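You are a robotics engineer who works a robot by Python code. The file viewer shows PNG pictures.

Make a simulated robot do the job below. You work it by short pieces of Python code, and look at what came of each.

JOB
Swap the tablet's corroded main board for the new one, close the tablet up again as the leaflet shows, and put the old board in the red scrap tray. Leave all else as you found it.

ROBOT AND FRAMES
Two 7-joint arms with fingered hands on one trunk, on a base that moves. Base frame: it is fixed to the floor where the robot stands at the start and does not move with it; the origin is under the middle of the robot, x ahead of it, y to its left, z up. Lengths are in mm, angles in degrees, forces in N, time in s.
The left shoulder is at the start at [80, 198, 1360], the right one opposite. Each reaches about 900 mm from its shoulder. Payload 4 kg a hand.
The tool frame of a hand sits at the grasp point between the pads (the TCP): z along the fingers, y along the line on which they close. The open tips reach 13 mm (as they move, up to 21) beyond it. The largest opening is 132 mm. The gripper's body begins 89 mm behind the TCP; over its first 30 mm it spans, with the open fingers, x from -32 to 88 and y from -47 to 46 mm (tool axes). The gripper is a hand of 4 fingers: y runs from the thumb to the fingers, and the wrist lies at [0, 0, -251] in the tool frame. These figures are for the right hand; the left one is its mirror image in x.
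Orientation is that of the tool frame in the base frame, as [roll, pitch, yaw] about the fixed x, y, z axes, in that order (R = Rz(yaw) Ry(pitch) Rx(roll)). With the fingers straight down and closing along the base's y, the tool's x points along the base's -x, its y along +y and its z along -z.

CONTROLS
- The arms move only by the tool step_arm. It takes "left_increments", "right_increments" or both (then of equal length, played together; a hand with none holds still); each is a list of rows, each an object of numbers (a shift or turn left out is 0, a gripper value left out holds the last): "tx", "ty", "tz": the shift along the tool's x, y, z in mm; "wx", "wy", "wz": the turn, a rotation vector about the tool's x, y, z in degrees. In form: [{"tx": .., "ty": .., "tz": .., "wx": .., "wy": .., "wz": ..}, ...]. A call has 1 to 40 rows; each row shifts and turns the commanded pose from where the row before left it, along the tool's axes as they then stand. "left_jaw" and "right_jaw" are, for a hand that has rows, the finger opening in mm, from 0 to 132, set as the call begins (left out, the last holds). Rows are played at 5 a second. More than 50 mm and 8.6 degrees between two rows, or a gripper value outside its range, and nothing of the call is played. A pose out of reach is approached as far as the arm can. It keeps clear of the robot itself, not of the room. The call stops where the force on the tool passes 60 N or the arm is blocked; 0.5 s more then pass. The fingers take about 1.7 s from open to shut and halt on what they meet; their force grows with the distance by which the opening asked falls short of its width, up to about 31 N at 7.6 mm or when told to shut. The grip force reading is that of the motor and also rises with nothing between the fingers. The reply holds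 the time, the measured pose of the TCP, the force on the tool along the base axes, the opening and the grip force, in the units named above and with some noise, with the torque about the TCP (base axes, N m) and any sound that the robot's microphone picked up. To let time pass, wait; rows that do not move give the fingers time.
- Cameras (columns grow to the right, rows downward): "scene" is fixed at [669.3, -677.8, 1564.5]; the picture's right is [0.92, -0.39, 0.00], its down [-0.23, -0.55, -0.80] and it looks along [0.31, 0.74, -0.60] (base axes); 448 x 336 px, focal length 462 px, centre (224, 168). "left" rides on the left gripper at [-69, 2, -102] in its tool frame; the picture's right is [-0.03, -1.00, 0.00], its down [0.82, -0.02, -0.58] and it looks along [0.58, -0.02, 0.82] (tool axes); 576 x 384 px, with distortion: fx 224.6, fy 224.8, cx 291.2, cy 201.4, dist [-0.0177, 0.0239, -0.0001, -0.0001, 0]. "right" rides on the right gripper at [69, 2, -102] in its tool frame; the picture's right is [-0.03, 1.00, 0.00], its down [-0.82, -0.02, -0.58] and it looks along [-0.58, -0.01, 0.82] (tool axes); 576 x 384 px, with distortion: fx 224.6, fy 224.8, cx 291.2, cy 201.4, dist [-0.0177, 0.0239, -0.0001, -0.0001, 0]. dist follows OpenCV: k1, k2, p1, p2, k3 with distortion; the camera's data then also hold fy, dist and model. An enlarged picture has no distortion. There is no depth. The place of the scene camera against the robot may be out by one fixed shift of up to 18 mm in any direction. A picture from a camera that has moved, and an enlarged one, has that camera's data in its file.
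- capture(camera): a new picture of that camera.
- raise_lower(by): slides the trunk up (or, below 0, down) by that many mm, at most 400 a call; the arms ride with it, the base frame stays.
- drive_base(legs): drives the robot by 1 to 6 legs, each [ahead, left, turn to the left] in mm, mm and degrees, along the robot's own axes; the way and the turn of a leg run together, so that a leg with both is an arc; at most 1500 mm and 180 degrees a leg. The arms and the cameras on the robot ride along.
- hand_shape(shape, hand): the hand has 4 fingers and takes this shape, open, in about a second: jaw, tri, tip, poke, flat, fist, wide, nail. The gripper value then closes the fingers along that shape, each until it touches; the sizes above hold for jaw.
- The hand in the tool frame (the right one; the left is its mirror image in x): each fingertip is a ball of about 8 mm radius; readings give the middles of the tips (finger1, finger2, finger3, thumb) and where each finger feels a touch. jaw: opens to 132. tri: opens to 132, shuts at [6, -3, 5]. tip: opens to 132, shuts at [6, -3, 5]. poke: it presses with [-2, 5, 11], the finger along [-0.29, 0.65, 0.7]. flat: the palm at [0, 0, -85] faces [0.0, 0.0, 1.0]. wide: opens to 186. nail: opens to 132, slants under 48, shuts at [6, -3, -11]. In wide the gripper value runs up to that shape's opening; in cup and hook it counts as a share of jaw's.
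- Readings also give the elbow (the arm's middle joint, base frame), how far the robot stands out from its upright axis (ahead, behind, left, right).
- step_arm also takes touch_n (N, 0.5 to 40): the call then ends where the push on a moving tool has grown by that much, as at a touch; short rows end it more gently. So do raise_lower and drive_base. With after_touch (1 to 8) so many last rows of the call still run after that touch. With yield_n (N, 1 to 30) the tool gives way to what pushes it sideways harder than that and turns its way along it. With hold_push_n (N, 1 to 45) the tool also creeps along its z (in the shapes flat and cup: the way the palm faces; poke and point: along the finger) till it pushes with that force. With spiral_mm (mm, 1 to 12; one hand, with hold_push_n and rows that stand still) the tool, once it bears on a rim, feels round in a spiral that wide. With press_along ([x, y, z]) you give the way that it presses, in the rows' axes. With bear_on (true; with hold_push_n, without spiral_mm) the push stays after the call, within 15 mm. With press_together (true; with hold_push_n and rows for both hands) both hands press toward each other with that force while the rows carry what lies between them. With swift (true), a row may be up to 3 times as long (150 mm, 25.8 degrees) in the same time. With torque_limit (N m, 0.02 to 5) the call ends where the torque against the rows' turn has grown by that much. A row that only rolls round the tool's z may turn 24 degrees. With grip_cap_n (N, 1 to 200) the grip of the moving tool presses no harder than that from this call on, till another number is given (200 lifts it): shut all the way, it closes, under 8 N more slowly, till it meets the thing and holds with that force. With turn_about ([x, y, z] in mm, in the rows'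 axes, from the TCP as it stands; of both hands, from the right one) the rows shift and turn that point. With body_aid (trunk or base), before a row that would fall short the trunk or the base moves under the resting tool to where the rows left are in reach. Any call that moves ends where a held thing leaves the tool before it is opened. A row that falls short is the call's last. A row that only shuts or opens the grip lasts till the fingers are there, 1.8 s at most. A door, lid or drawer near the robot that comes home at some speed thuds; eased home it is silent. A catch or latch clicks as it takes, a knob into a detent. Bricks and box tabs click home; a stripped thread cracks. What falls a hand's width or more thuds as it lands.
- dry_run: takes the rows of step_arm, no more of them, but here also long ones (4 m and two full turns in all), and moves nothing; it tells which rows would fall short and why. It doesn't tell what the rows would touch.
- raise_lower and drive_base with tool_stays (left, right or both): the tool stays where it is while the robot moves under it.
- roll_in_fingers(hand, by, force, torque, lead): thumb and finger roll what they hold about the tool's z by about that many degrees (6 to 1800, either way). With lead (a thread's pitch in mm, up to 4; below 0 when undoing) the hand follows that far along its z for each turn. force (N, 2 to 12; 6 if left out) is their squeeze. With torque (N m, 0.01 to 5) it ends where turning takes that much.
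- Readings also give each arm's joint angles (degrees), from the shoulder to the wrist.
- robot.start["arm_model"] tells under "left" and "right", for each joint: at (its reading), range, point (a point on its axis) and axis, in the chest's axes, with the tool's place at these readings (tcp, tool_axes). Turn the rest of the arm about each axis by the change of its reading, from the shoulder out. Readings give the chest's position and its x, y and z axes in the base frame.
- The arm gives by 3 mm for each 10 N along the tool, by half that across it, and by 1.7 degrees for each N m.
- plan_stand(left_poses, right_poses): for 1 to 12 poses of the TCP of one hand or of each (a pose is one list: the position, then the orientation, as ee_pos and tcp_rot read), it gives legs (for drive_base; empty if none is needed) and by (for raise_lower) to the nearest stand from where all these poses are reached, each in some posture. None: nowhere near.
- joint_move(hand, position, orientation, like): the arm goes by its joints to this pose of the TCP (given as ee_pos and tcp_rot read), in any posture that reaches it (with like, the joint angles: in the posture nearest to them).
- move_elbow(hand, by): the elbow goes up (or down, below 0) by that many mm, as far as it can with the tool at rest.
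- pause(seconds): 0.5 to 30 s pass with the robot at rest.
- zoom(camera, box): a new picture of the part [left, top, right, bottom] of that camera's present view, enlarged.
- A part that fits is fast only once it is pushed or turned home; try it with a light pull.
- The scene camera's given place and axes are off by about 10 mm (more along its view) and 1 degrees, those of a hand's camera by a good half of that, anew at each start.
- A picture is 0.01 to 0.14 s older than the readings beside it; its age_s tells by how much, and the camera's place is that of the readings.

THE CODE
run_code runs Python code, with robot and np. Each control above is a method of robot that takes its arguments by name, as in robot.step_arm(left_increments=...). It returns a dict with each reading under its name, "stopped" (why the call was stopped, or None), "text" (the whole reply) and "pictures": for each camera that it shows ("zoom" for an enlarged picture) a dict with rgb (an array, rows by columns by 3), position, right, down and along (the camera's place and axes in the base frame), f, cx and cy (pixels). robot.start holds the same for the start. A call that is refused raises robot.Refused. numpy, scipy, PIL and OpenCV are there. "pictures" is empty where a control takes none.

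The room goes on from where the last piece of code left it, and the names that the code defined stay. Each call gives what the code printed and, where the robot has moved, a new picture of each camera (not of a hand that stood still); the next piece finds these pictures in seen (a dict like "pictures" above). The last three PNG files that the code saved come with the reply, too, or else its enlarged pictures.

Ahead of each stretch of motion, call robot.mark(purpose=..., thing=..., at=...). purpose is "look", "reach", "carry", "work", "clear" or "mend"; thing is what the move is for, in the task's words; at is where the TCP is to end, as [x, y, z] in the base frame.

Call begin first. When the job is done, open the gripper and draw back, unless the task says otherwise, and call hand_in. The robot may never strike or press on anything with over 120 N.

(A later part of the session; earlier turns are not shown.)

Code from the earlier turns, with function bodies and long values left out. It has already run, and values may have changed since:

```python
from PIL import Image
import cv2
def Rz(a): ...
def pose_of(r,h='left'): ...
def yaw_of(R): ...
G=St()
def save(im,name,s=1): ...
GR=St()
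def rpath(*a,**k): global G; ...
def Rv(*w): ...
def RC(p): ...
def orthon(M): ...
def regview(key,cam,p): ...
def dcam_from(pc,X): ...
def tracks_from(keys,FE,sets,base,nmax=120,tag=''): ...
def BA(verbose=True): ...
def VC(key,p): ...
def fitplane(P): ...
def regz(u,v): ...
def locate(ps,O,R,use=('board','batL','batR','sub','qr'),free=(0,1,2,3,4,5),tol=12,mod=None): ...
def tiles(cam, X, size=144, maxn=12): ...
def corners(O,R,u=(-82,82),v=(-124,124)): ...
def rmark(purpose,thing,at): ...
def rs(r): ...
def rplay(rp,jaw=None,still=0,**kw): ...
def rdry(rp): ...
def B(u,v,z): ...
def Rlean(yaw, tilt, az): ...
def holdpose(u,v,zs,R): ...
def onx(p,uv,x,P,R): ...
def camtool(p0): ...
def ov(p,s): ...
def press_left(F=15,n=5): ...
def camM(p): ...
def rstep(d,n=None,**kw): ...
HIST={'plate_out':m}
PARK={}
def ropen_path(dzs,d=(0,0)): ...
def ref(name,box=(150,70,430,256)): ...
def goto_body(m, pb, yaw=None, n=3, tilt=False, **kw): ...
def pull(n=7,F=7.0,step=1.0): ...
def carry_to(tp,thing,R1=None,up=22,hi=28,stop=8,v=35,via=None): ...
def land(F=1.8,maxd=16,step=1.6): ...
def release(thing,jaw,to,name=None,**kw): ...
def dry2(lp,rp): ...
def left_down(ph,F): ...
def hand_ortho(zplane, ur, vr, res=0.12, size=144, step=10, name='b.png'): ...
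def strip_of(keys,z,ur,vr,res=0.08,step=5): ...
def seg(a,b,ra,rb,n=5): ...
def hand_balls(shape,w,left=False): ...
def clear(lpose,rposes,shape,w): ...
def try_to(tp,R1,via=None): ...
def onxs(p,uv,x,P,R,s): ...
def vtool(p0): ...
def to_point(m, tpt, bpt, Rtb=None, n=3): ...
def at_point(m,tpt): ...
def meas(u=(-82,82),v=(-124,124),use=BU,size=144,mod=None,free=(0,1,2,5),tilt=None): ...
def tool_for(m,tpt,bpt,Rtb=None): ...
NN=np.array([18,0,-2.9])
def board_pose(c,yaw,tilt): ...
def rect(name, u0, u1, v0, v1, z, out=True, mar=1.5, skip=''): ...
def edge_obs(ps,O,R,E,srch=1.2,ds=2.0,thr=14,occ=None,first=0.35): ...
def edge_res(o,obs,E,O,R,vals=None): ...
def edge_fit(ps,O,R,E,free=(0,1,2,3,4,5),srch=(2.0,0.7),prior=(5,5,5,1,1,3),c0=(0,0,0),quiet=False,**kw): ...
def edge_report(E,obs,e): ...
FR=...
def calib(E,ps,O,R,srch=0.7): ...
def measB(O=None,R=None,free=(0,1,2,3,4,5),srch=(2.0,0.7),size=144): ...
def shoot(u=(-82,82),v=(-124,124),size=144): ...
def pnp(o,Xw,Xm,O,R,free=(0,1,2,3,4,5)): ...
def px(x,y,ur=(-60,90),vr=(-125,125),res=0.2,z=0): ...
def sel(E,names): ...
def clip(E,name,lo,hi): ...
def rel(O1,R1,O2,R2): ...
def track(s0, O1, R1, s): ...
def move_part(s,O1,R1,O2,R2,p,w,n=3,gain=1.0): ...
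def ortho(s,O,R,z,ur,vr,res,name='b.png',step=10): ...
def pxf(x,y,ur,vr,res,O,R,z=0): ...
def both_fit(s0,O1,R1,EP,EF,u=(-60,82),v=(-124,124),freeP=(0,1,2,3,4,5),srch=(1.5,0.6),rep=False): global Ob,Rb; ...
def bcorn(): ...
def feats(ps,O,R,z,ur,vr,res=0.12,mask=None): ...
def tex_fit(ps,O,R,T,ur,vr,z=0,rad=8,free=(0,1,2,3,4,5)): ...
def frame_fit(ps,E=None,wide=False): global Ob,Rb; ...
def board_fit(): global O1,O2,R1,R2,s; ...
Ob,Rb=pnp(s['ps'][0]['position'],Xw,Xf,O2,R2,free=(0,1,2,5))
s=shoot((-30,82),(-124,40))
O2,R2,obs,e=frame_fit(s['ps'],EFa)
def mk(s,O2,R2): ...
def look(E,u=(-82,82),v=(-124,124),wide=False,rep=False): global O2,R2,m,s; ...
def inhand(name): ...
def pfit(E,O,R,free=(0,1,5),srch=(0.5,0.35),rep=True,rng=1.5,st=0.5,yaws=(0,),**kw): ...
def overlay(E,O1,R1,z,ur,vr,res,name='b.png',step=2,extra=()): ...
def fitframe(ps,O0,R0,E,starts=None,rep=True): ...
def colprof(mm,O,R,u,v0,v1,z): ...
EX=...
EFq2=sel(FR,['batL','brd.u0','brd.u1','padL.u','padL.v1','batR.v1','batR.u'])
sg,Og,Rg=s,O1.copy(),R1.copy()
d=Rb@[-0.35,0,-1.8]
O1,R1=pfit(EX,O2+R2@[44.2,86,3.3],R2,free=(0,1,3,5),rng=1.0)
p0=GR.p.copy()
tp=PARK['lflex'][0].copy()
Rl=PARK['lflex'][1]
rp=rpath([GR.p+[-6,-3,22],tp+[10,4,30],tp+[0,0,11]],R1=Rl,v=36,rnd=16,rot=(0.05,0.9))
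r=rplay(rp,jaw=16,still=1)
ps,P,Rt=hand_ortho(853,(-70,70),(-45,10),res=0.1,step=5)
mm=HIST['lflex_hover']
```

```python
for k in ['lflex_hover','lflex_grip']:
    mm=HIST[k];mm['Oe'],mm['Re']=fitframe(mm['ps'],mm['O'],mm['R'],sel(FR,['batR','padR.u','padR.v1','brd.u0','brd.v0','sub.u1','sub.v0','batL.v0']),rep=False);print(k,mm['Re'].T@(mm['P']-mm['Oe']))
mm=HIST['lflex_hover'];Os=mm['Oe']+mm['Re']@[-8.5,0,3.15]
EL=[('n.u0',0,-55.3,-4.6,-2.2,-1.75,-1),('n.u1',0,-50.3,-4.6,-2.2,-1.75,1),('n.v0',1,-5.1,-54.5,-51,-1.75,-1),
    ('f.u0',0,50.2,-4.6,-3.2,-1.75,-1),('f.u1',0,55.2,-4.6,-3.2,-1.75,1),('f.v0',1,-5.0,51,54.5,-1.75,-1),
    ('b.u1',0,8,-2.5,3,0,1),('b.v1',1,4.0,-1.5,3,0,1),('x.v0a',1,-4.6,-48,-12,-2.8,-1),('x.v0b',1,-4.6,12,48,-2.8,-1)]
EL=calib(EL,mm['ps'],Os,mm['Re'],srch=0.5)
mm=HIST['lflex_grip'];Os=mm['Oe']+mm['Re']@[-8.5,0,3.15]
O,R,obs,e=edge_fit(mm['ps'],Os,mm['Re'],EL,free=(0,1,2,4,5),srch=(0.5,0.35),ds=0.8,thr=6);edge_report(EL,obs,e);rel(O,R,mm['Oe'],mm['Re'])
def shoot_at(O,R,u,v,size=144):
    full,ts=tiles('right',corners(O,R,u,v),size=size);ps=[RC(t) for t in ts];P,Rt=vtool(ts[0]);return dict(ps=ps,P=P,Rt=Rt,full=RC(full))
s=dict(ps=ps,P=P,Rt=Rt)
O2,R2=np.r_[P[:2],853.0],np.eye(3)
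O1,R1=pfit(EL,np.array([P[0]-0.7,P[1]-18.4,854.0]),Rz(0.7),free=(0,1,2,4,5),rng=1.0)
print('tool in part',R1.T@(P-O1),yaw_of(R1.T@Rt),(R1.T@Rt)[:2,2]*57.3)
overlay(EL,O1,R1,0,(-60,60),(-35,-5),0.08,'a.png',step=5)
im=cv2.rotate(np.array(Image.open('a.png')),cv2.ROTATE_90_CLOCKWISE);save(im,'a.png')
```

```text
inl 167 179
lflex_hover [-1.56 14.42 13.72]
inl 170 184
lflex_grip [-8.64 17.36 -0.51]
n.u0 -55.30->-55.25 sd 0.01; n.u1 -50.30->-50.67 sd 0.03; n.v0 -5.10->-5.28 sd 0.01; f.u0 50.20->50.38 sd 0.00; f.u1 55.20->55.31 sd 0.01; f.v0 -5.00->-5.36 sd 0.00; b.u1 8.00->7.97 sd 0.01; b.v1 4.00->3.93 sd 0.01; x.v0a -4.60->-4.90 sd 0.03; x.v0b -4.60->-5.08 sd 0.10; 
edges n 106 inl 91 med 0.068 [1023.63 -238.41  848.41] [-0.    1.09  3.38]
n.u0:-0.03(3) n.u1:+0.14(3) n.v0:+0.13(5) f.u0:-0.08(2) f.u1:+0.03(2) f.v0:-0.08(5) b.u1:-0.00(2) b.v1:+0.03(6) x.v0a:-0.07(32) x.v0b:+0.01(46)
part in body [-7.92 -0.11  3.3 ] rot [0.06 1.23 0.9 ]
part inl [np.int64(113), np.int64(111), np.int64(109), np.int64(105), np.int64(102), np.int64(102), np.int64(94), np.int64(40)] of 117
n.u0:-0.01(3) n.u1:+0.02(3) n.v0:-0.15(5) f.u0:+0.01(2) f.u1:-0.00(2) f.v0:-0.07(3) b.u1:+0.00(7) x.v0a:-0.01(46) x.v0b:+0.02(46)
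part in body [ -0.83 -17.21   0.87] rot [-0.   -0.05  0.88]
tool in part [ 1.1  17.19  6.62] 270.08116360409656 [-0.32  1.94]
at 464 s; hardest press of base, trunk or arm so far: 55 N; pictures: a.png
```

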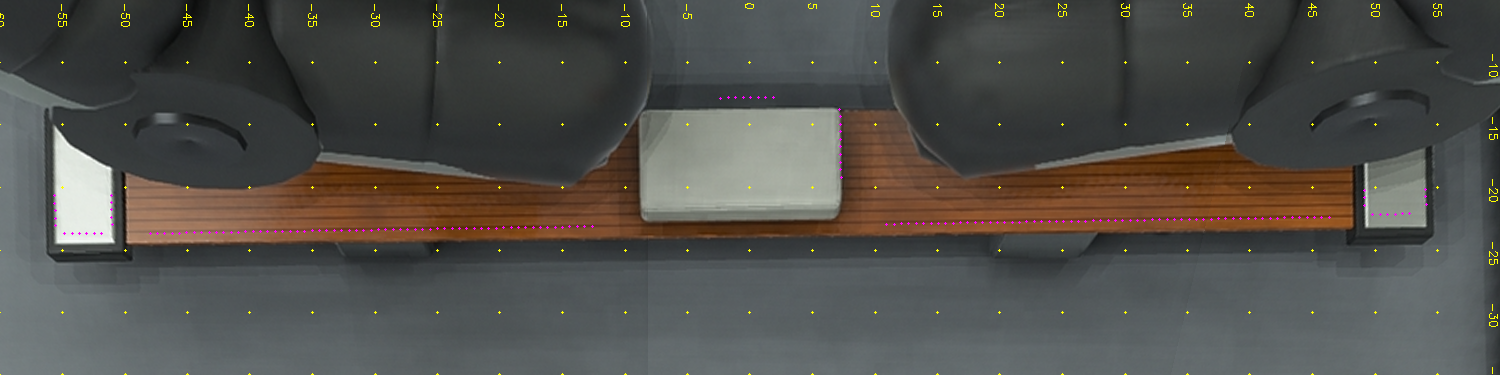

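```python
def pfit2(E,O,R,free=(0,1,5),srch=(1.3,0.45),rep=True,**kw):
    O1,R1,obs,e=edge_fit(s['ps'],O,R,E,free=free,srch=srch,ds=0.8,thr=6,quiet=True,**kw);print('part inl',(abs(e)<0.1).sum(),len(e))
    if rep: edge_report(E,obs,e)
    rel(O1,R1,O2,R2);return O1,R1
def rot_save(name='a.png'): save(cv2.rotate(np.array(Image.open(name)),cv2.ROTATE_90_CLOCKWISE),name)
O1,R1=pfit2(EL,O1+R1@[0,-1,0],R1,free=(0,1,2,4,5))
print('tool in part',R1.T@(P-O1),yaw_of(R1.T@Rt),(R1.T@Rt)[:2,2]*57.3)
overlay(EL,O1,R1,0,(-60,60),(-35,-5),0.08,'a.png',step=5);rot_save()
sv=(s,O1,R1,O2,R2)
for k,nm in (('lflex_grip','b.png'),('lflex_hover','c.png')):
    s=HIST[k];O2,R2=s['Oe'],s['Re'];overlay(EL,O2+R2@[-8.5,0,3.15],R2,1.5,(-68,52),(-15,15),0.08,nm,step=5);rot_save(nm)
s,O1,R1,O2,R2=sv
```

```text
part inl 99 124
n.u0:-0.02(3) n.u1:+0.32(2) n.v0:+0.03(5) f.u0:-0.00(2) f.u1:+0.01(2) f.v0:-0.05(5) b.u1:-0.00(7) b.v1:-0.06(6) x.v0a:-0.00(46) x.v0b:+0.01(46)
part in body [ -0.9  -18.45   1.64] rot [0.   0.59 1.04]
tool in part [ 1.17 18.43  5.86] 269.9413749401791 [0.33 1.93]
at 464 s; hardest press of base, trunk or arm so far: 55 N; pictures: a.png, b.png, c.png
```

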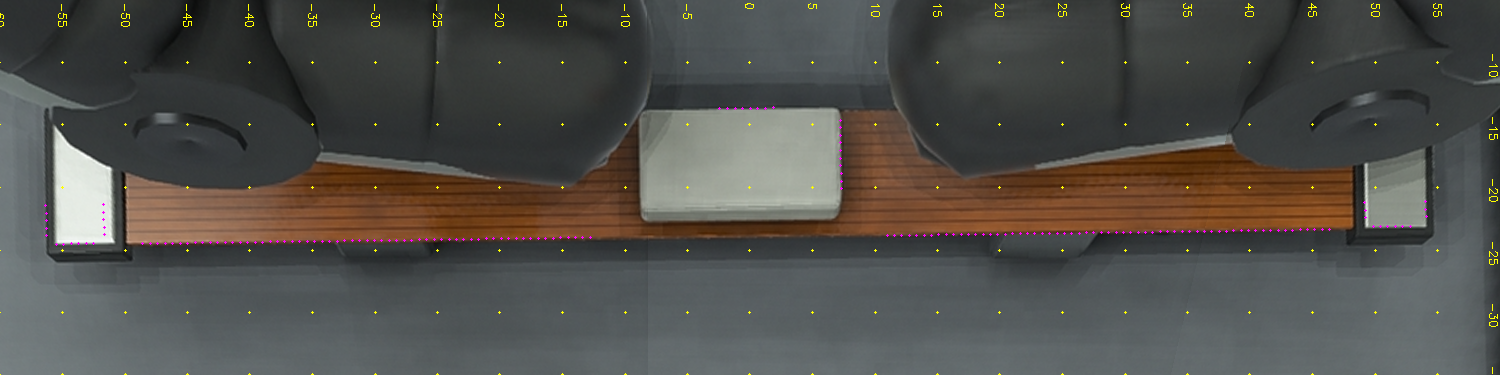

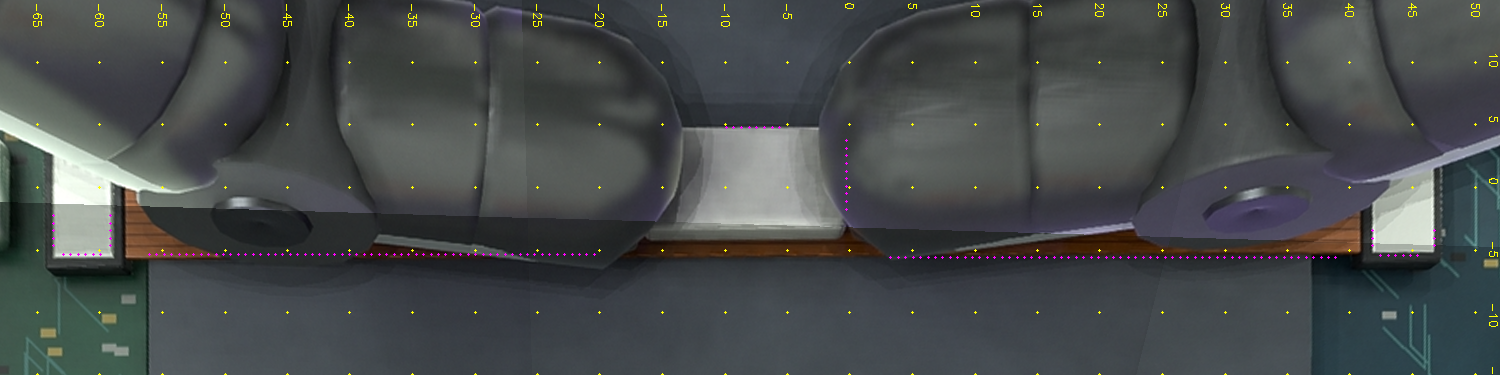

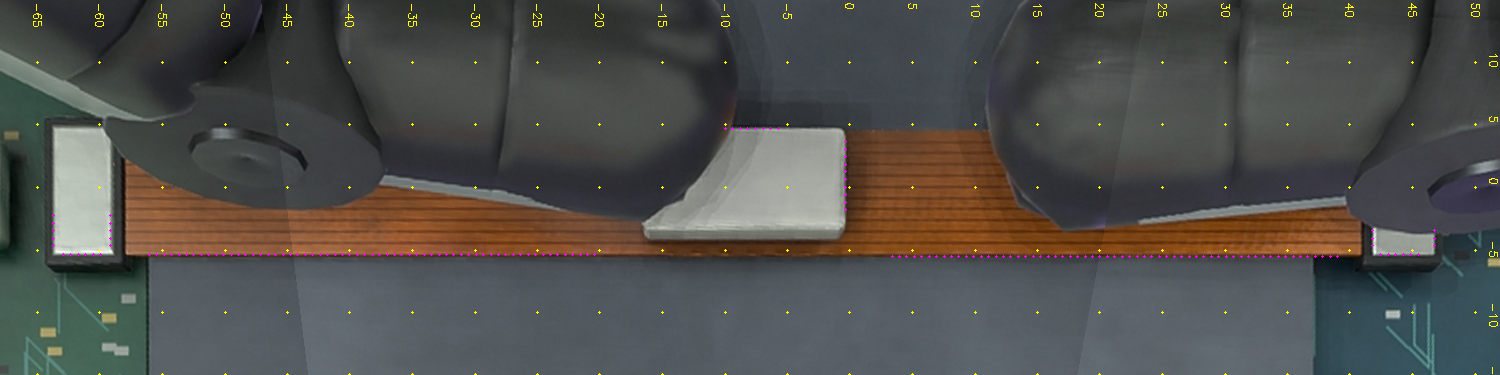

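```python
O1,R1=pfit2(EL,O2+[-0.83,-18.25,0.87],Rz(0.95),free=(0,1,2,4,5),srch=(0.4,0.35))
def mpart(): return dict(s,O=O1,R=R1,pb=R1.T@(s['P']-O1),Rb=R1.T@s['Rt'])
mp=mpart();print(mp['pb'],at_point(mp,NN))
tp=to_point(mp,NN,(0,0,0.2),n=1)[0];d=tp[0]-GR.p;print(d)
rp=[(GR.p+[d[0]*a,d[1]*a,d[2]*b],tp[1]) for a,b in [(0.5,0.1),(0.9,0.35),(1,0.65),(1,0.9),(1,1)]]
r=rplay(rp,still=1);print(r['right_fingertips'])
def refit(E,u,v,**kw):
    # a part that lies still, seen anew
    global s,O1,R1,mp
    s=shoot_at(O1,R1,u,v);O1,R1=pfit(E,O1,R1,**kw);mp=mpart();print('tool in part',mp['pb'],'yaw %.2f'%yaw_of(mp['Rb']),mp['Rb'][:2,2]*57.3,'NN',at_point(mp,NN))
EL+=[('b.v0',1,-4.0,-5,5,-2.7,-1),('n.v0o',1,-6.0,-55,-50.5,-3.9,-1),('f.v0o',1,-5.7,50.5,55,-3.9,-1)]
EL=EL[:-3]+calib(EL[-3:],s['ps'],O1,R1,srch=0.6)
refit(EL,(-60,60),(-12,12),free=(0,1,2,4,5),rng=1.5)
overlay(EL,O1,R1,0,(-60,60),(-35,-5),0.08,'a.png',step=5);rot_save()
```

```text
part inl 102 125
n.u0:-0.02(3) n.u1:+0.01(3) n.v0:+0.02(5) f.u0:+0.01(2) f.u1:-0.01(2) f.v0:-0.06(5) b.u1:-0.00(7) b.v1:+0.00(6) x.v0a:-0.01(46) x.v0b:+0.00(46)
part in body [ -0.81 -18.11   0.87] rot [-0.   -0.06  0.76]
[ 1.06 18.1   6.62] [1.14 0.01 8.91]
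[-1.13 -0.03 -8.71]
t 465.4 | R [ 837.32 -268.43  852.6 ] err [ 0.2  -1.06 -1.89] rerr [-0.   -0.28  0.3 ] F [ 0.5  -0.45 -0.9 ] T [ 0.03 -0.02  0.  ] w 15.0 gf 0.1 | LF [-0.07  0.12  0.1 ] | touch None
[[18.4, 15.5, -11.4], [-18.3, 15.8, -11.0], [-17.6, -15.8, -9.9], [18.3, -16.6, -11.0]]
b.v0 -4.00->-3.74 sd 0.01; n.v0o -6.00->-5.88 sd 0.00; f.v0o -5.70->-5.95 sd 0.01; 
part inl [np.int64(123), np.int64(122), np.int64(115), np.int64(112), np.int64(111), np.int64(109), np.int64(100), np.int64(91)] of 150
n.u0:-0.02(3) n.u1:+0.04(3) n.v0:+0.01(5) f.u0:-0.00(2) f.u1:-0.00(2) f.v0:-0.06(5) b.u1:-0.00(7) b.v1:+0.04(6) x.v0a:-0.10(46) x.v0b:-0.01(46) b.v0:+0.05(13) n.v0o:+0.02(6) f.v0o:+0.03(6)
part in body [ -0.61 -18.33   1.38] rot [-0.   -0.05  0.81]
tool in part [ 0.55 17.8  -0.63] yaw 270.17 [-0.32  1.83] NN [ 0.62 -0.28  1.69]
at 465 s; hardest press of base, trunk or arm so far: 55 N; pictures: scene, right, a.png
```

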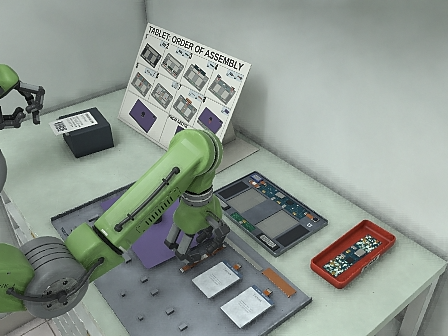

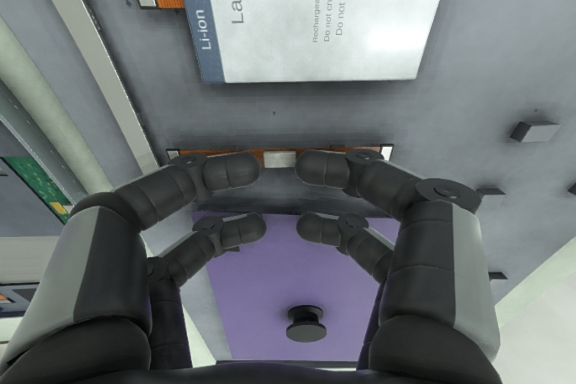

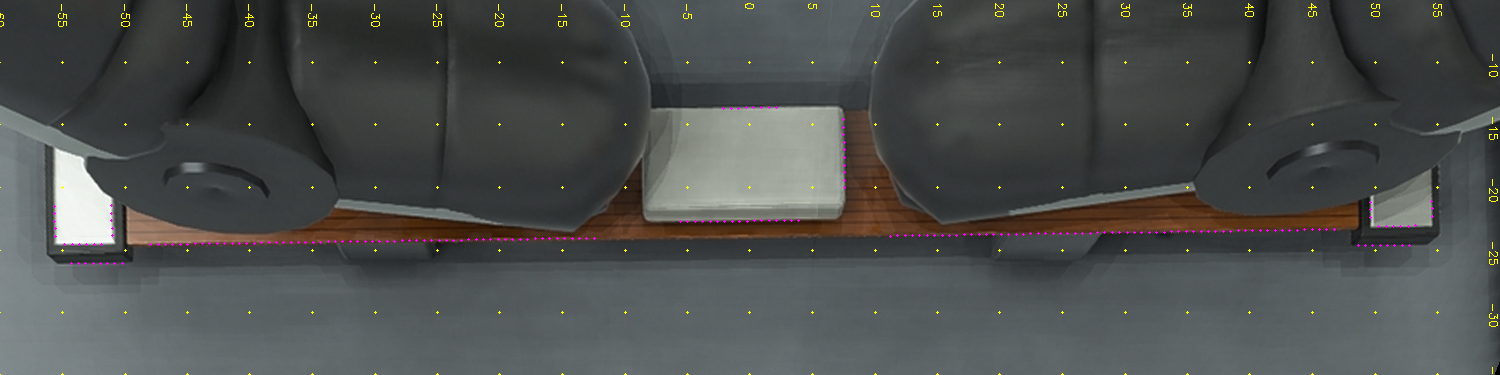

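```python
tp=to_point(mp,NN,(0,0,-1.15),n=1)[0];d=tp[0]-GR.p;print(d)
r=rplay([(GR.p+d*0.6,GR.R),(GR.p+d,GR.R)],still=1);print(r['right_fingertips'])
refit(EL,(-60,60),(-12,12),free=(0,1,2,4,5),rng=1.5)
q=at_point(mp,NN)
if -1.8<q[2]<-0.75:
    r=rplay([],jaw=0,still=6,grip_cap_n=8);print(r['right_fingertips'])
    EL2=[e for e in EL if e[0] not in ('b.u1','x.v0a','x.v0b')]+[('x.v0a',1,-4.9,-48,-22,-2.8,-1),('x.v0b',1,-5.08,22,48,-2.8,-1)]
    refit(EL2,(-60,60),(-12,12),free=(0,1,2,4,5),rng=1.5)
    overlay(EL2,O1,R1,0,(-60,60),(-35,-5),0.08,'a.png',step=5);rot_save()
```

```text
[-0.62  0.27 -2.84]
t 466.2 | R [ 836.63 -267.92  850.9 ] err [ 0.13 -0.83 -0.75] rerr [-0.1  -0.28  0.3 ] F [-1.36 -0.04 -0.9 ] T [ 0.01 -0.    0.01] w 15.0 gf 0.0 | LF [0.13 0.48 0.2 ] | touch None
[[18.4, 15.5, -11.4], [-18.3, 15.8, -11.0], [-17.6, -15.8, -9.9], [18.3, -16.6, -11.0]]
part inl [np.int64(112), np.int64(109), np.int64(100), np.int64(98), np.int64(97), np.int64(95), np.int64(95), np.int64(92)] of 148
n.u0:-0.02(3) n.u1:+0.05(3) n.v0:-0.01(5) f.u0:-0.01(2) f.u1:-0.00(2) f.v0:-0.06(5) b.u1:-0.00(7) b.v1:+0.04(6) x.v0a:-0.12(44) x.v0b:-0.01(46) b.v0:+0.06(13) n.v0o:+0.03(6) f.v0o:+0.03(6)
part in body [ -0.19 -18.63   1.79] rot [0.   0.07 0.81]
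tool in part [ 0.08 18.33 -3.54] yaw 270.19 [-0.23  1.91] NN [ 0.15  0.24 -1.24]
t 468.3 | R [ 836.72 -267.95  851.2 ] err [ 0.23 -0.86 -0.45] rerr [-0.1  -0.28  0.3 ] F [0.17 0.02 0.25] T [-0.02 -0.01  0.01] w 3.6 gf 7.6 | LF [-0.    0.22 -0.06] | touch [[17.7, 8.2, -3.2], None, None, [17.9, -8.2, -2.6]]
[[18.1, 12.9, -10.5], [-17.7, 6.2, -12.3], [-18.0, -4.7, -11.7], [18.5, -13.4, -10.2]]
part inl [np.int64(95), np.int64(95), np.int64(93), np.int64(91), np.int64(90), np.int64(89), np.int64(88), np.int64(53)] of 112
n.u0:-0.02(3) n.u1:+0.13(3) n.v0:-0.04(5) f.u0:-0.04(2) f.u1:+0.02(2) f.v0:-0.04(5) b.v1:+0.01(6) b.v0:+0.04(13) n.v0o:-0.01(6) f.v0o:+0.02(6) x.v0a:-0.13(28) x.v0b:-0.01(33)
part in body [  0.3  -18.8    1.86] rot [0.   0.65 1.15]
tool in part [-0.12 18.41 -3.3 ] yaw 269.85 [0.38 1.91] NN [-0.19  0.32 -1.  ]
at 468 s; hardest press of base, trunk or arm so far: 55 N; pictures: scene, right, a.png
```

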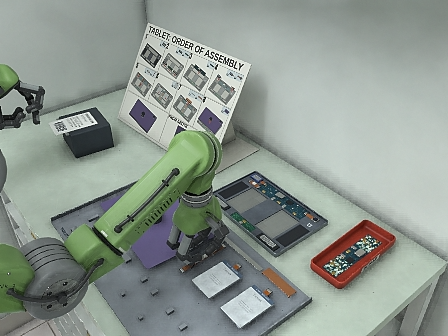

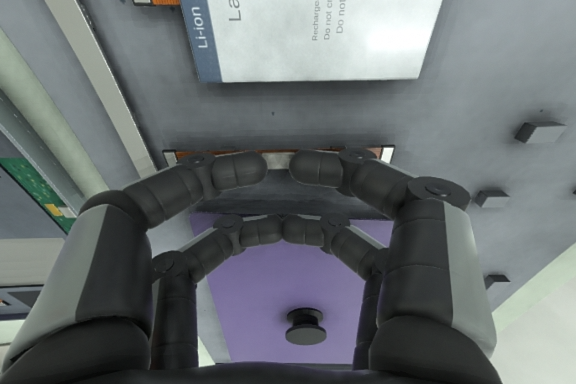

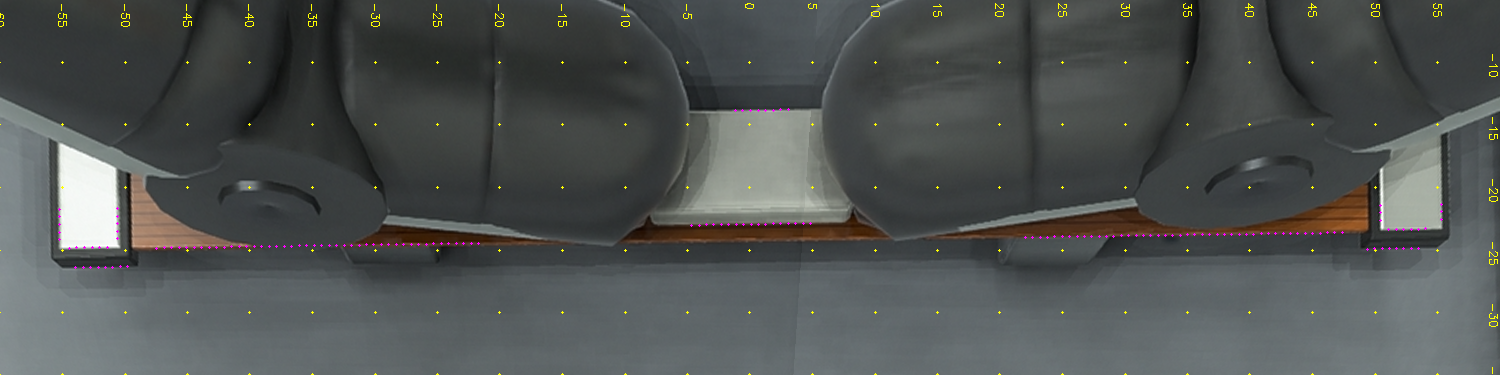

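```python
O1,R1=pfit2(EL2,O1,Rz(yaw_of(R1)),free=(0,1,2,5),srch=(0.4,0.35))
sg,Og,Rg=s,O1.copy(),R1.copy()
tp=move_part(s,O1,R1,Ob,Rb,(-8.5,0,8.5),(0,0,0),n=1)[0]
rp=rpath([GR.p+[0,0,20],tp[0]+[0,0,16],tp[0]],R1=tp[1],v=28,rnd=12,rot=(0.1,0.9));print(len(rp))
rmark('carry','long flex cable',tp[0]-[0,0,5.3])
r=rplay(rp,still=1);print(r['right_fingertips'])
EFm=sel(FR,['batR','padR.u','padR.v1','brd.u0','brd.v0','sub.u1','sub.v0','batL.v0'])
m=look(EFm,(-82,82),(-100,30),wide=True,rep=True)
O1,R1=track(sg,Og,Rg,s);rel(O1,R1,O2,R2)
O1,R1=pfit(EL2,O1,R1,free=(0,1,2,4,5),rng=1.0,yaws=(-1,0,1),prior=(5,5,0.5,1,0.5,3));print('NN',at_point(mpart(),NN))
overlay(EL2,O1,R1,0,(-70,54),(-15,15),0.085,'a.png',step=5);rot_save()
```

```text
part inl 94 112
n.u0:-0.03(3) n.u1:+0.19(3) n.v0:-0.04(5) f.u0:-0.00(2) f.u1:-0.01(2) f.v0:-0.05(5) b.v1:+0.02(6) b.v0:+0.04(13) n.v0o:-0.02(6) f.v0o:+0.03(6) x.v0a:-0.13(28) x.v0b:-0.01(33)
part in body [ -0.03 -18.78   1.8 ] rot [0.   0.   0.85]
tool step [192.59  38.04  -1.33] [ 0.    0.   -0.77]
11
t 471.0 | R [1029.44 -228.62  848.4 ] err [ 0.36  0.43 -1.92] rerr [-0.21 -0.28  0.27] F [-0.24 -0.87  0.8 ] T [-0.    0.02 -0.02] w 3.4 gf 8.7 | LF [-0.6   0.06  0.1 ] | touch [[18.2, 7.9, -3.6], None, None, [17.7, -7.9, -2.2]]
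[[18.1, 12.9, -10.5], [-17.7, 6.2, -12.3], [-18.0, -4.7, -11.7], [18.5, -13.4, -10.2]]
frame n 165 inl 155 med 0.022 [1040.57 -249.11  845.05] [ 0.01 -0.04  0.09]
batL.v0:+0.00(34) batR.u0:-0.03(16) batR.u1:+0.04(17) batR.v1:+0.00(41) brd.u0:-0.03(30) sub.u1:+0.03(19) sub.v0:-0.14(8)
tool in body [-9.54 18.86  3.84] yaw 269.92 [-0.19  1.93]
part in body [-9.68  0.48  7.07] rot [ 0.   -0.07 -0.21]
part inl [np.int64(75), np.int64(65), np.int64(43), np.int64(41), np.int64(38), np.int64(38), np.int64(36), np.int64(35)] of 107
n.u0:-0.02(3) n.u1:+0.23(3) n.v0:+0.02(5) f.u0:-0.26(2) f.u1:+0.04(2) f.v0:-0.10(5) b.v1:+0.00(6) b.v0:+0.02(13) n.v0o:+0.03(6) f.v0o:-0.11(6) x.v0a:-0.14(23) x.v0b:+0.02(33)
part in body [-10.48   0.42   6.77] rot [ 0.   -0.06 -1.31]
NN [ 0.92  0.37 -0.64]
at 471 s; hardest press of base, trunk or arm so far: 55 N; pictures: scene, right, a.png
```

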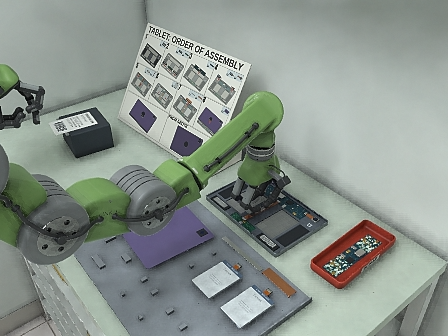

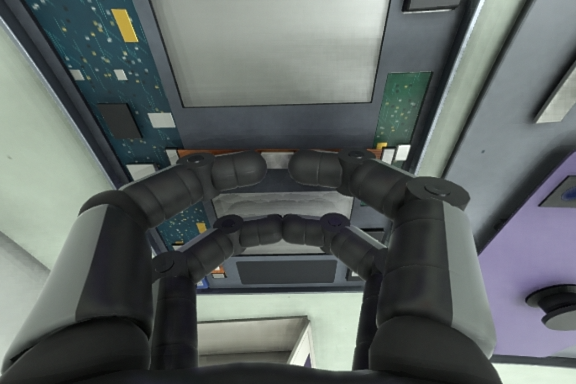

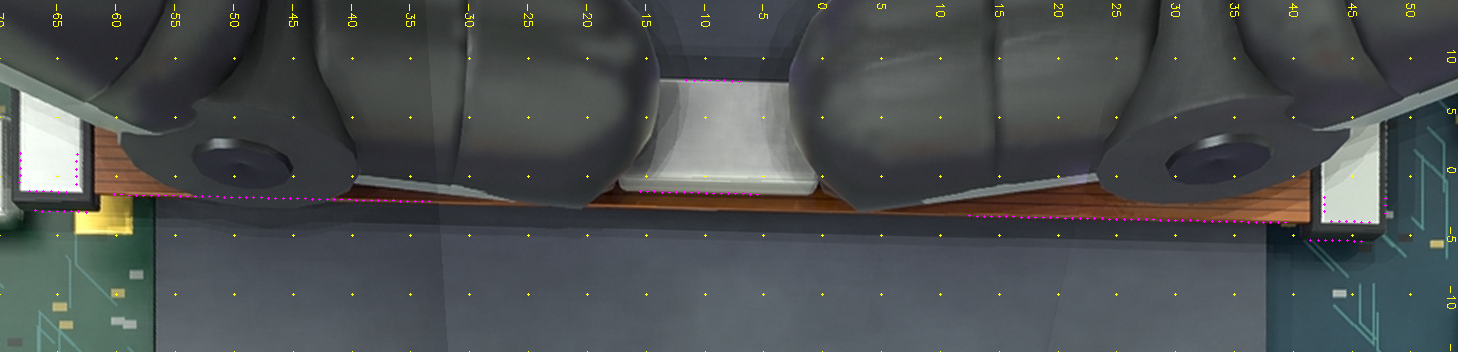

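```python
EL3=EL2+[('b.u1',0,7.97,-3.6,-3.0,-0.4,1),('b.u0',0,-7.97,-3.6,-3.0,-0.4,-1)]
Ot,Rtk=track(sg,Og,Rg,s)
for t in (1.5,2.2,3.0):
    O1,R1=pfit2(EL3,Ot,R2@Rv(0,t,0)@R2.T@Rtk,free=(0,1,2,4,5),srch=(0.45,0.35),prior=(0.3,5,0.5,1,5,3))
overlay(EL3,O1,R1,0,(-70,54),(-15,15),0.085,'a.png',step=5);rot_save()
```

```text
part inl 76 111
n.u0:-0.03(3) n.u1:+0.30(3) n.v0:+0.02(5) f.u0:-0.14(2) f.u1:+0.12(2) f.v0:-0.09(5) b.v1:-0.02(6) b.v0:+0.02(13) n.v0o:+0.06(6) f.v0o:-0.06(6) x.v0a:-0.14(23) x.v0b:+0.03(33) b.u1:-0.11(2) b.u0:+0.20(2)
part in body [-9.38  0.3   6.97] rot [ 0.    2.09 -0.32]
part inl 80 111
n.u0:-0.01(3) n.u1:+0.28(3) n.v0:+0.01(5) f.u0:+0.00(2) f.u1:-0.01(2) f.v0:-0.09(5) b.v1:+0.01(6) b.v0:+0.02(13) n.v0o:+0.05(6) f.v0o:-0.06(6) x.v0a:-0.15(23) x.v0b:+0.02(33) b.u1:-0.11(2) b.u0:+0.13(2)
part in body [-9.33  0.45  6.66] rot [-0.    2.58 -0.1 ]
part inl 74 104
n.u0:-0.02(2) n.v0:+0.04(5) f.u0:+0.01(2) f.u1:-0.00(2) f.v0:-0.10(5) b.v1:-0.07(6) b.v0:+0.03(13) n.v0o:+0.10(6) f.v0o:-0.06(6) x.v0a:-0.12(22) x.v0b:+0.02(33) b.u1:+0.08(2)
part in body [-9.67 -0.01  7.63] rot [-0.01  2.99  0.11]
at 471 s; hardest press of base, trunk or arm so far: 55 N; pictures: a.png
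```

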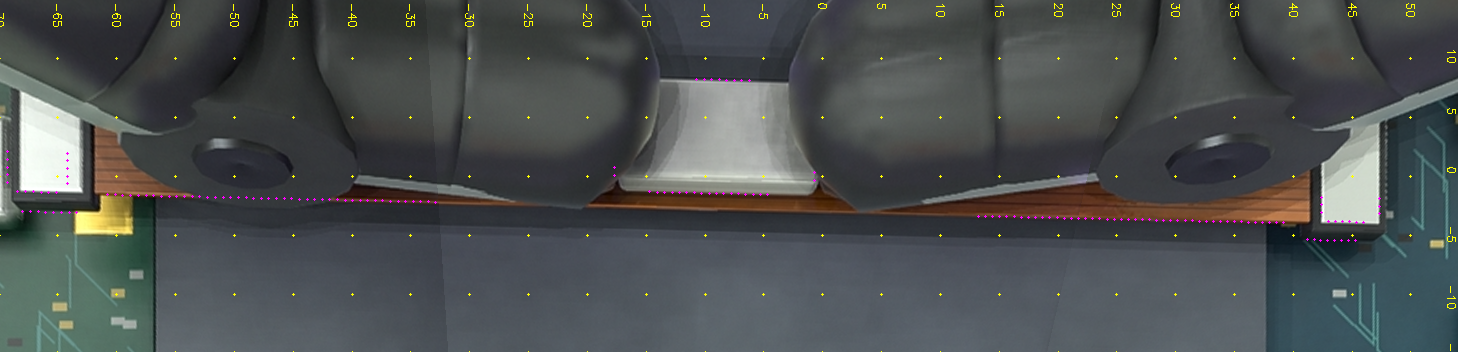

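```python
O1,R1=pfit2(EL3,Ot,R2@Rv(0,2.2,0)@R2.T@Rtk,free=(0,1,2,4,5),srch=(0.45,0.35),prior=(0.3,5,0.5,1,5,3),rep=False)
sg,Og,Rg=s,O1.copy(),R1.copy()
rp=move_part(s,O1,R1,O2,R2,(-8.5,0,4.3),(0,0.5,0),n=4)
r=rplay(rp,still=1);print(r['right_fingertips'])
m=look(EFm,(-82,82),(-100,30))
Ot,Rtk=track(sg,Og,Rg,s);rel(Ot,Rtk,O2,R2)
O1,R1=pfit2(EL3,Ot,Rtk,free=(0,1,2,4,5),srch=(0.45,0.35),prior=(0.3,5,0.5,1,5,3))
overlay(EL3,O1,R1,0,(-70,54),(-15,15),0.085,'a.png',step=5);rot_save()
```

```text
part inl 80 111
part in body [-9.33  0.45  6.66] rot [-0.    2.58 -0.1 ]
tool step [ 0.9  -0.44 -2.37] [ 0.01 -2.08  0.1 ]
t 472.2 | R [1030.17 -227.89  847.6 ] err [ 0.18  1.61 -0.35] rerr [-0.11 -0.1   0.5 ] F [-1.14  1.15  1.  ] T [ 0.01 -0.01  0.  ] w 3.3 gf 7.9 | LF [-0.89  0.14  0.  ] | touch [[18.8, 8.2, -3.1], None, None, [18.0, -7.8, -2.7]]
[[18.1, 12.9, -10.5], [-17.7, 6.2, -12.3], [-17.9, -5.5, -12.4], [18.5, -13.4, -10.2]]
frame n 161 inl 154 med 0.015 [1040.57 -248.18  845.74] [-0.12 -0.07  0.15]
tool in body [-8.84 19.06  2.09] yaw 270.29 [1.59 1.96]
part in body [-8.62  0.65  4.91] rot [0.02 0.78 0.22]
part inl 42 72
n.u0:-0.00(3) n.u1:+0.27(3) n.v0:-0.28(3) f.u0:+0.01(1) f.u1:-0.38(1) f.v0:-0.18(5) b.v1:+0.01(6) b.v0:+0.02(13) n.v0o:-0.15(6) x.v0a:+0.02(21) x.v0b:-0.03(7) b.u1:-0.12(2) b.u0:-0.49(1)
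part in body [-8.59  0.73  4.84] rot [0.02 0.29 0.09]
at 472 s; hardest press of base, trunk or arm so far: 55 N; pictures: scene, a.png
```

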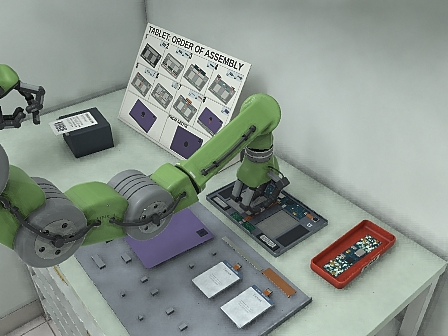

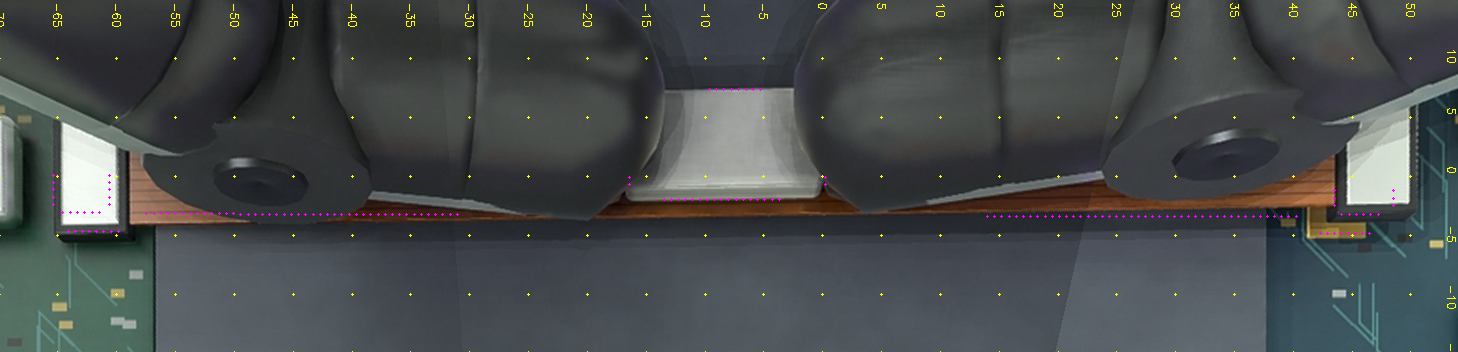

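```python
O1,R1=pfit2(EL3,Ot,R2@Rv(0,-2.4,0)@R2.T@Rtk,free=(0,1,2,4,5),srch=(0.45,0.35),prior=(0.3,5,0.5,1,5,3))
pp,w=rel(O1,R1,O2,R2)
rmark('work','long flex cable',GR.p+[0,-0.6,-1.8])
d=Rb@[-8.5-pp[0],-pp[1],-2.6];piv=O1-s['P'];rp=[]
for a,b in [(0.7,0.1),(1,0.35),(1,0.7),(1,1)]:
    Ra=Rv(0,1.0*a,-w[2]*a);rp.append((GR.p+d*[a,a,b]+piv-Ra@piv,Ra@GR.R))
r=rplay(rp,still=1);print(r['right_fingertips'])
m=look(EFm,(-82,82),(-100,30))
Ot,Rtk=track(sg,Og,Rg,s);rel(Ot,Rtk,O2,R2)
O1,R1=pfit(EL3,O2+R2@[-8.5,0,3.15],R2,free=(0,1,5),rng=1.0)
overlay(EL3,O1,R1,0,(-70,54),(-15,15),0.085,'a.png',step=5);rot_save()
```

```text
part inl 98 121
n.u0:-0.02(3) n.u1:+0.25(3) n.v0:-0.01(5) f.u0:+0.00(2) f.u1:+0.00(2) f.v0:-0.06(5) b.v1:-0.00(6) b.v0:+0.04(13) n.v0o:+0.01(6) f.v0o:+0.02(6) x.v0a:-0.11(33) x.v0b:+0.00(33) b.u1:-0.02(2) b.u0:-0.04(2)
part in body [-8.95  0.64  5.01] rot [ 0.01 -2.04  0.04]
part in body [-8.95  0.64  5.01] rot [ 0.01 -2.04  0.04]
t 473.2 | R [1031.65 -231.52  845.1 ] err [ 1.25 -1.38 -0.25] rerr [-0.21 -0.1   0.28] F [-0.92  0.05  2.  ] T [0.02 0.04 0.  ] w 3.3 gf 8.1 | LF [0.35 0.52 0.  ] | touch [[18.6, 8.2, -3.4], None, None, [18.2, -7.6, -2.8]]
   ! heard: snap
[[18.1, 12.9, -10.5], [-17.7, 6.2, -12.3], [-17.9, -5.5, -12.4], [18.5, -13.4, -10.2]]
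frame n 168 inl 159 med 0.023 [1041.   -248.2   845.75] [ 0.02 -0.07  0.11]
tool in body [-8.54 18.42  0.09] yaw 270.12 [0.64 1.85]
part in body [-8.32  0.01  2.94] rot [-0.08  1.74  0.07]
part inl [np.int64(62), np.int64(61), np.int64(60), np.int64(56), np.int64(56), np.int64(55), np.int64(48), np.int64(38)] of 98
n.u0:-0.01(3) n.u1:+0.25(3) n.v0:-0.26(1) f.u0:-0.00(2) f.u1:+0.02(2) b.v0:+0.07(13) n.v0o:-0.12(6) f.v0o:-0.02(6) x.v0a:-0.02(33) x.v0b:-0.06(25) b.u1:+0.03(2) b.u0:-0.05(2)
part in body [-8.48 -0.46  3.15] rot [-0.   -0.   -0.02]
at 473 s; hardest press of base, trunk or arm so far: 55 N; pictures: scene, a.png
```

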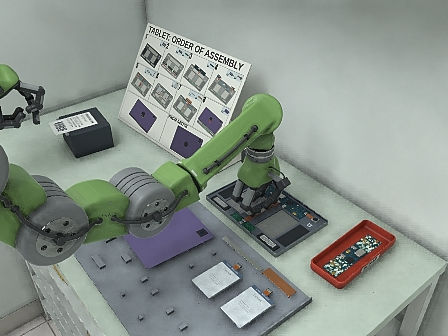

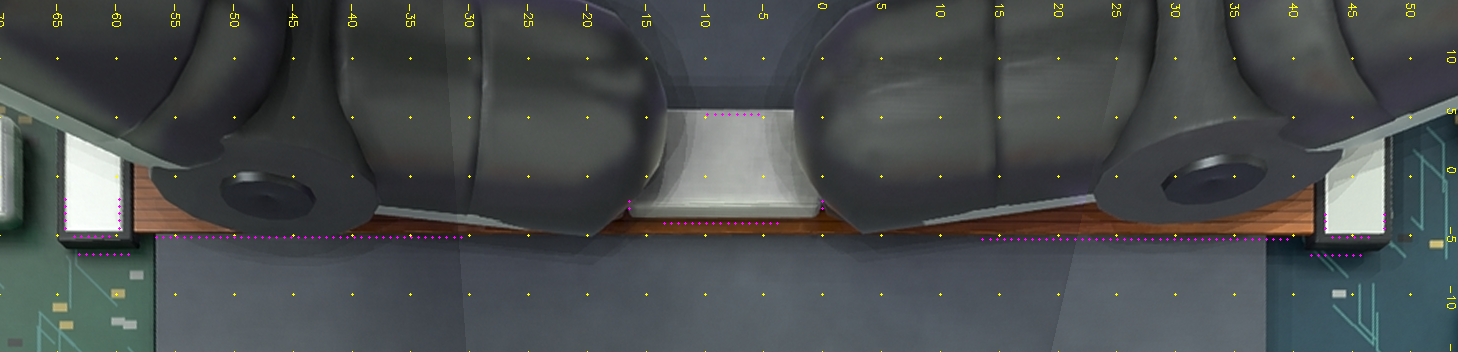

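```python
for k in ['batL','batR']: print(PARK[k][0],yaw_of(PARK[k][1]),PARK[k][1][:2,2]*57.3)
for k in ['batL_hover','batL_grip','batR_hover','batR_grip']:
    mm=HIST[k];print(k,mm['pb'],yaw_of(mm['Rb']),mm['Rb'][:2,2]*57.3)
p0=GR.p.copy();rmark('clear','long flex cable',p0+[0,0,14])
r=rplay([(p0+[0,0,h],GR.R) for h in (0.3,0.7,1.5,4,9)],jaw=15)
tp=PARK['batL'][0].copy();Rl=PARK['batL'][1]
rmark('reach','left battery',tp)
mid=np.r_[tp[:2]+[40,24],903]
rp=rpath([GR.p+[-8,-5,34],mid],R1=Rl,v=36,rnd=22,rot=(0.05,0.95));r=rplay(rp)
r=robot.hand_shape(shape='jaw',hand='right');G.last=r
rp=[(GR.p+(tp+[0,0,13]-GR.p)*np.array([a,a,b]),GR.R) for a,b in [(0.15,0.03),(0.45,0.15),(0.75,0.35),(0.93,0.6),(1,0.85),(1,1)]]
r=rplay(rp,jaw=71,still=1);print(r['right_fingertips'])
ps,P,Rt=hand_ortho(855.6,(-65,65),(-45,45),res=0.12,step=5)
mm=HIST['batL_hover'];ortho(mm,mm['O'],mm['R'],3.15,(-75,55),(7,97),0.12,'a.png',step=5)
save(robot.capture(camera='right')['pictures']['right'],'c.png',2)
```

```text
[ 824.19 -350.19  869.8 ] 270.6661927378922 [-0.8  0. ]
[ 830.7  -432.63  868.8 ] 271.1117743545658 [-0.8  0. ]
batL_hover [-10.86  49.99  27.38] 270.4337098059083 [-0.57 -0.05]
batL_grip [-8.82 51.07 15.58] 269.8612511104275 [-0.2   0.21]
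batR_hover [ -8.53 -52.83  26.71] 270.2544138545463 [ 0.21 -0.21]
batR_grip [ -9.25 -51.95  15.76] 270.2660789627033 [-0.23 -0.12]
t 475.4 | R [1031.26 -228.81  852.8 ] err [ 0.86  1.32 -1.55] rerr [-0.01 -0.2   0.28] F [-0.23  0.69  0.6 ] T [ 0.01 -0.03 -0.01] w 14.6 gf 0.2 | LF [0.73 0.01 0.6 ] | touch None
t 477.5 | R [ 864.22 -325.59  902.7 ] err [ 0.03  0.6  -0.3 ] rerr [ 0.29 -0.4   0.43] F [-0.04  0.22 -0.5 ] T [0.   0.01 0.05] w 14.6 gf 0.0 | LF [-0.72 -0.73  0.8 ] | touch None
t 480.3 | R [ 823.58 -349.4   881.6 ] err [-0.61  0.79 -1.2 ] rerr [ 0.29 -0.3   0.43] F [-0.2   0.78 -0.7 ] T [-0.02 -0.01  0.04] w 70.4 gf 0.1 | LF [-0.1   0.75 -0.6 ] | touch None
[[18.4, 41.7, 5.2], [-17.6, 41.7, 5.4], [-17.6, -42.2, 5.4], [18.9, -43.9, 5.3]]
tool [ 823.84 -349.77  882.49] yaw 271.13
at 480 s; hardest press of base, trunk or arm so far: 55 N; pictures: scene, right, b.png, a.png, c.png
```

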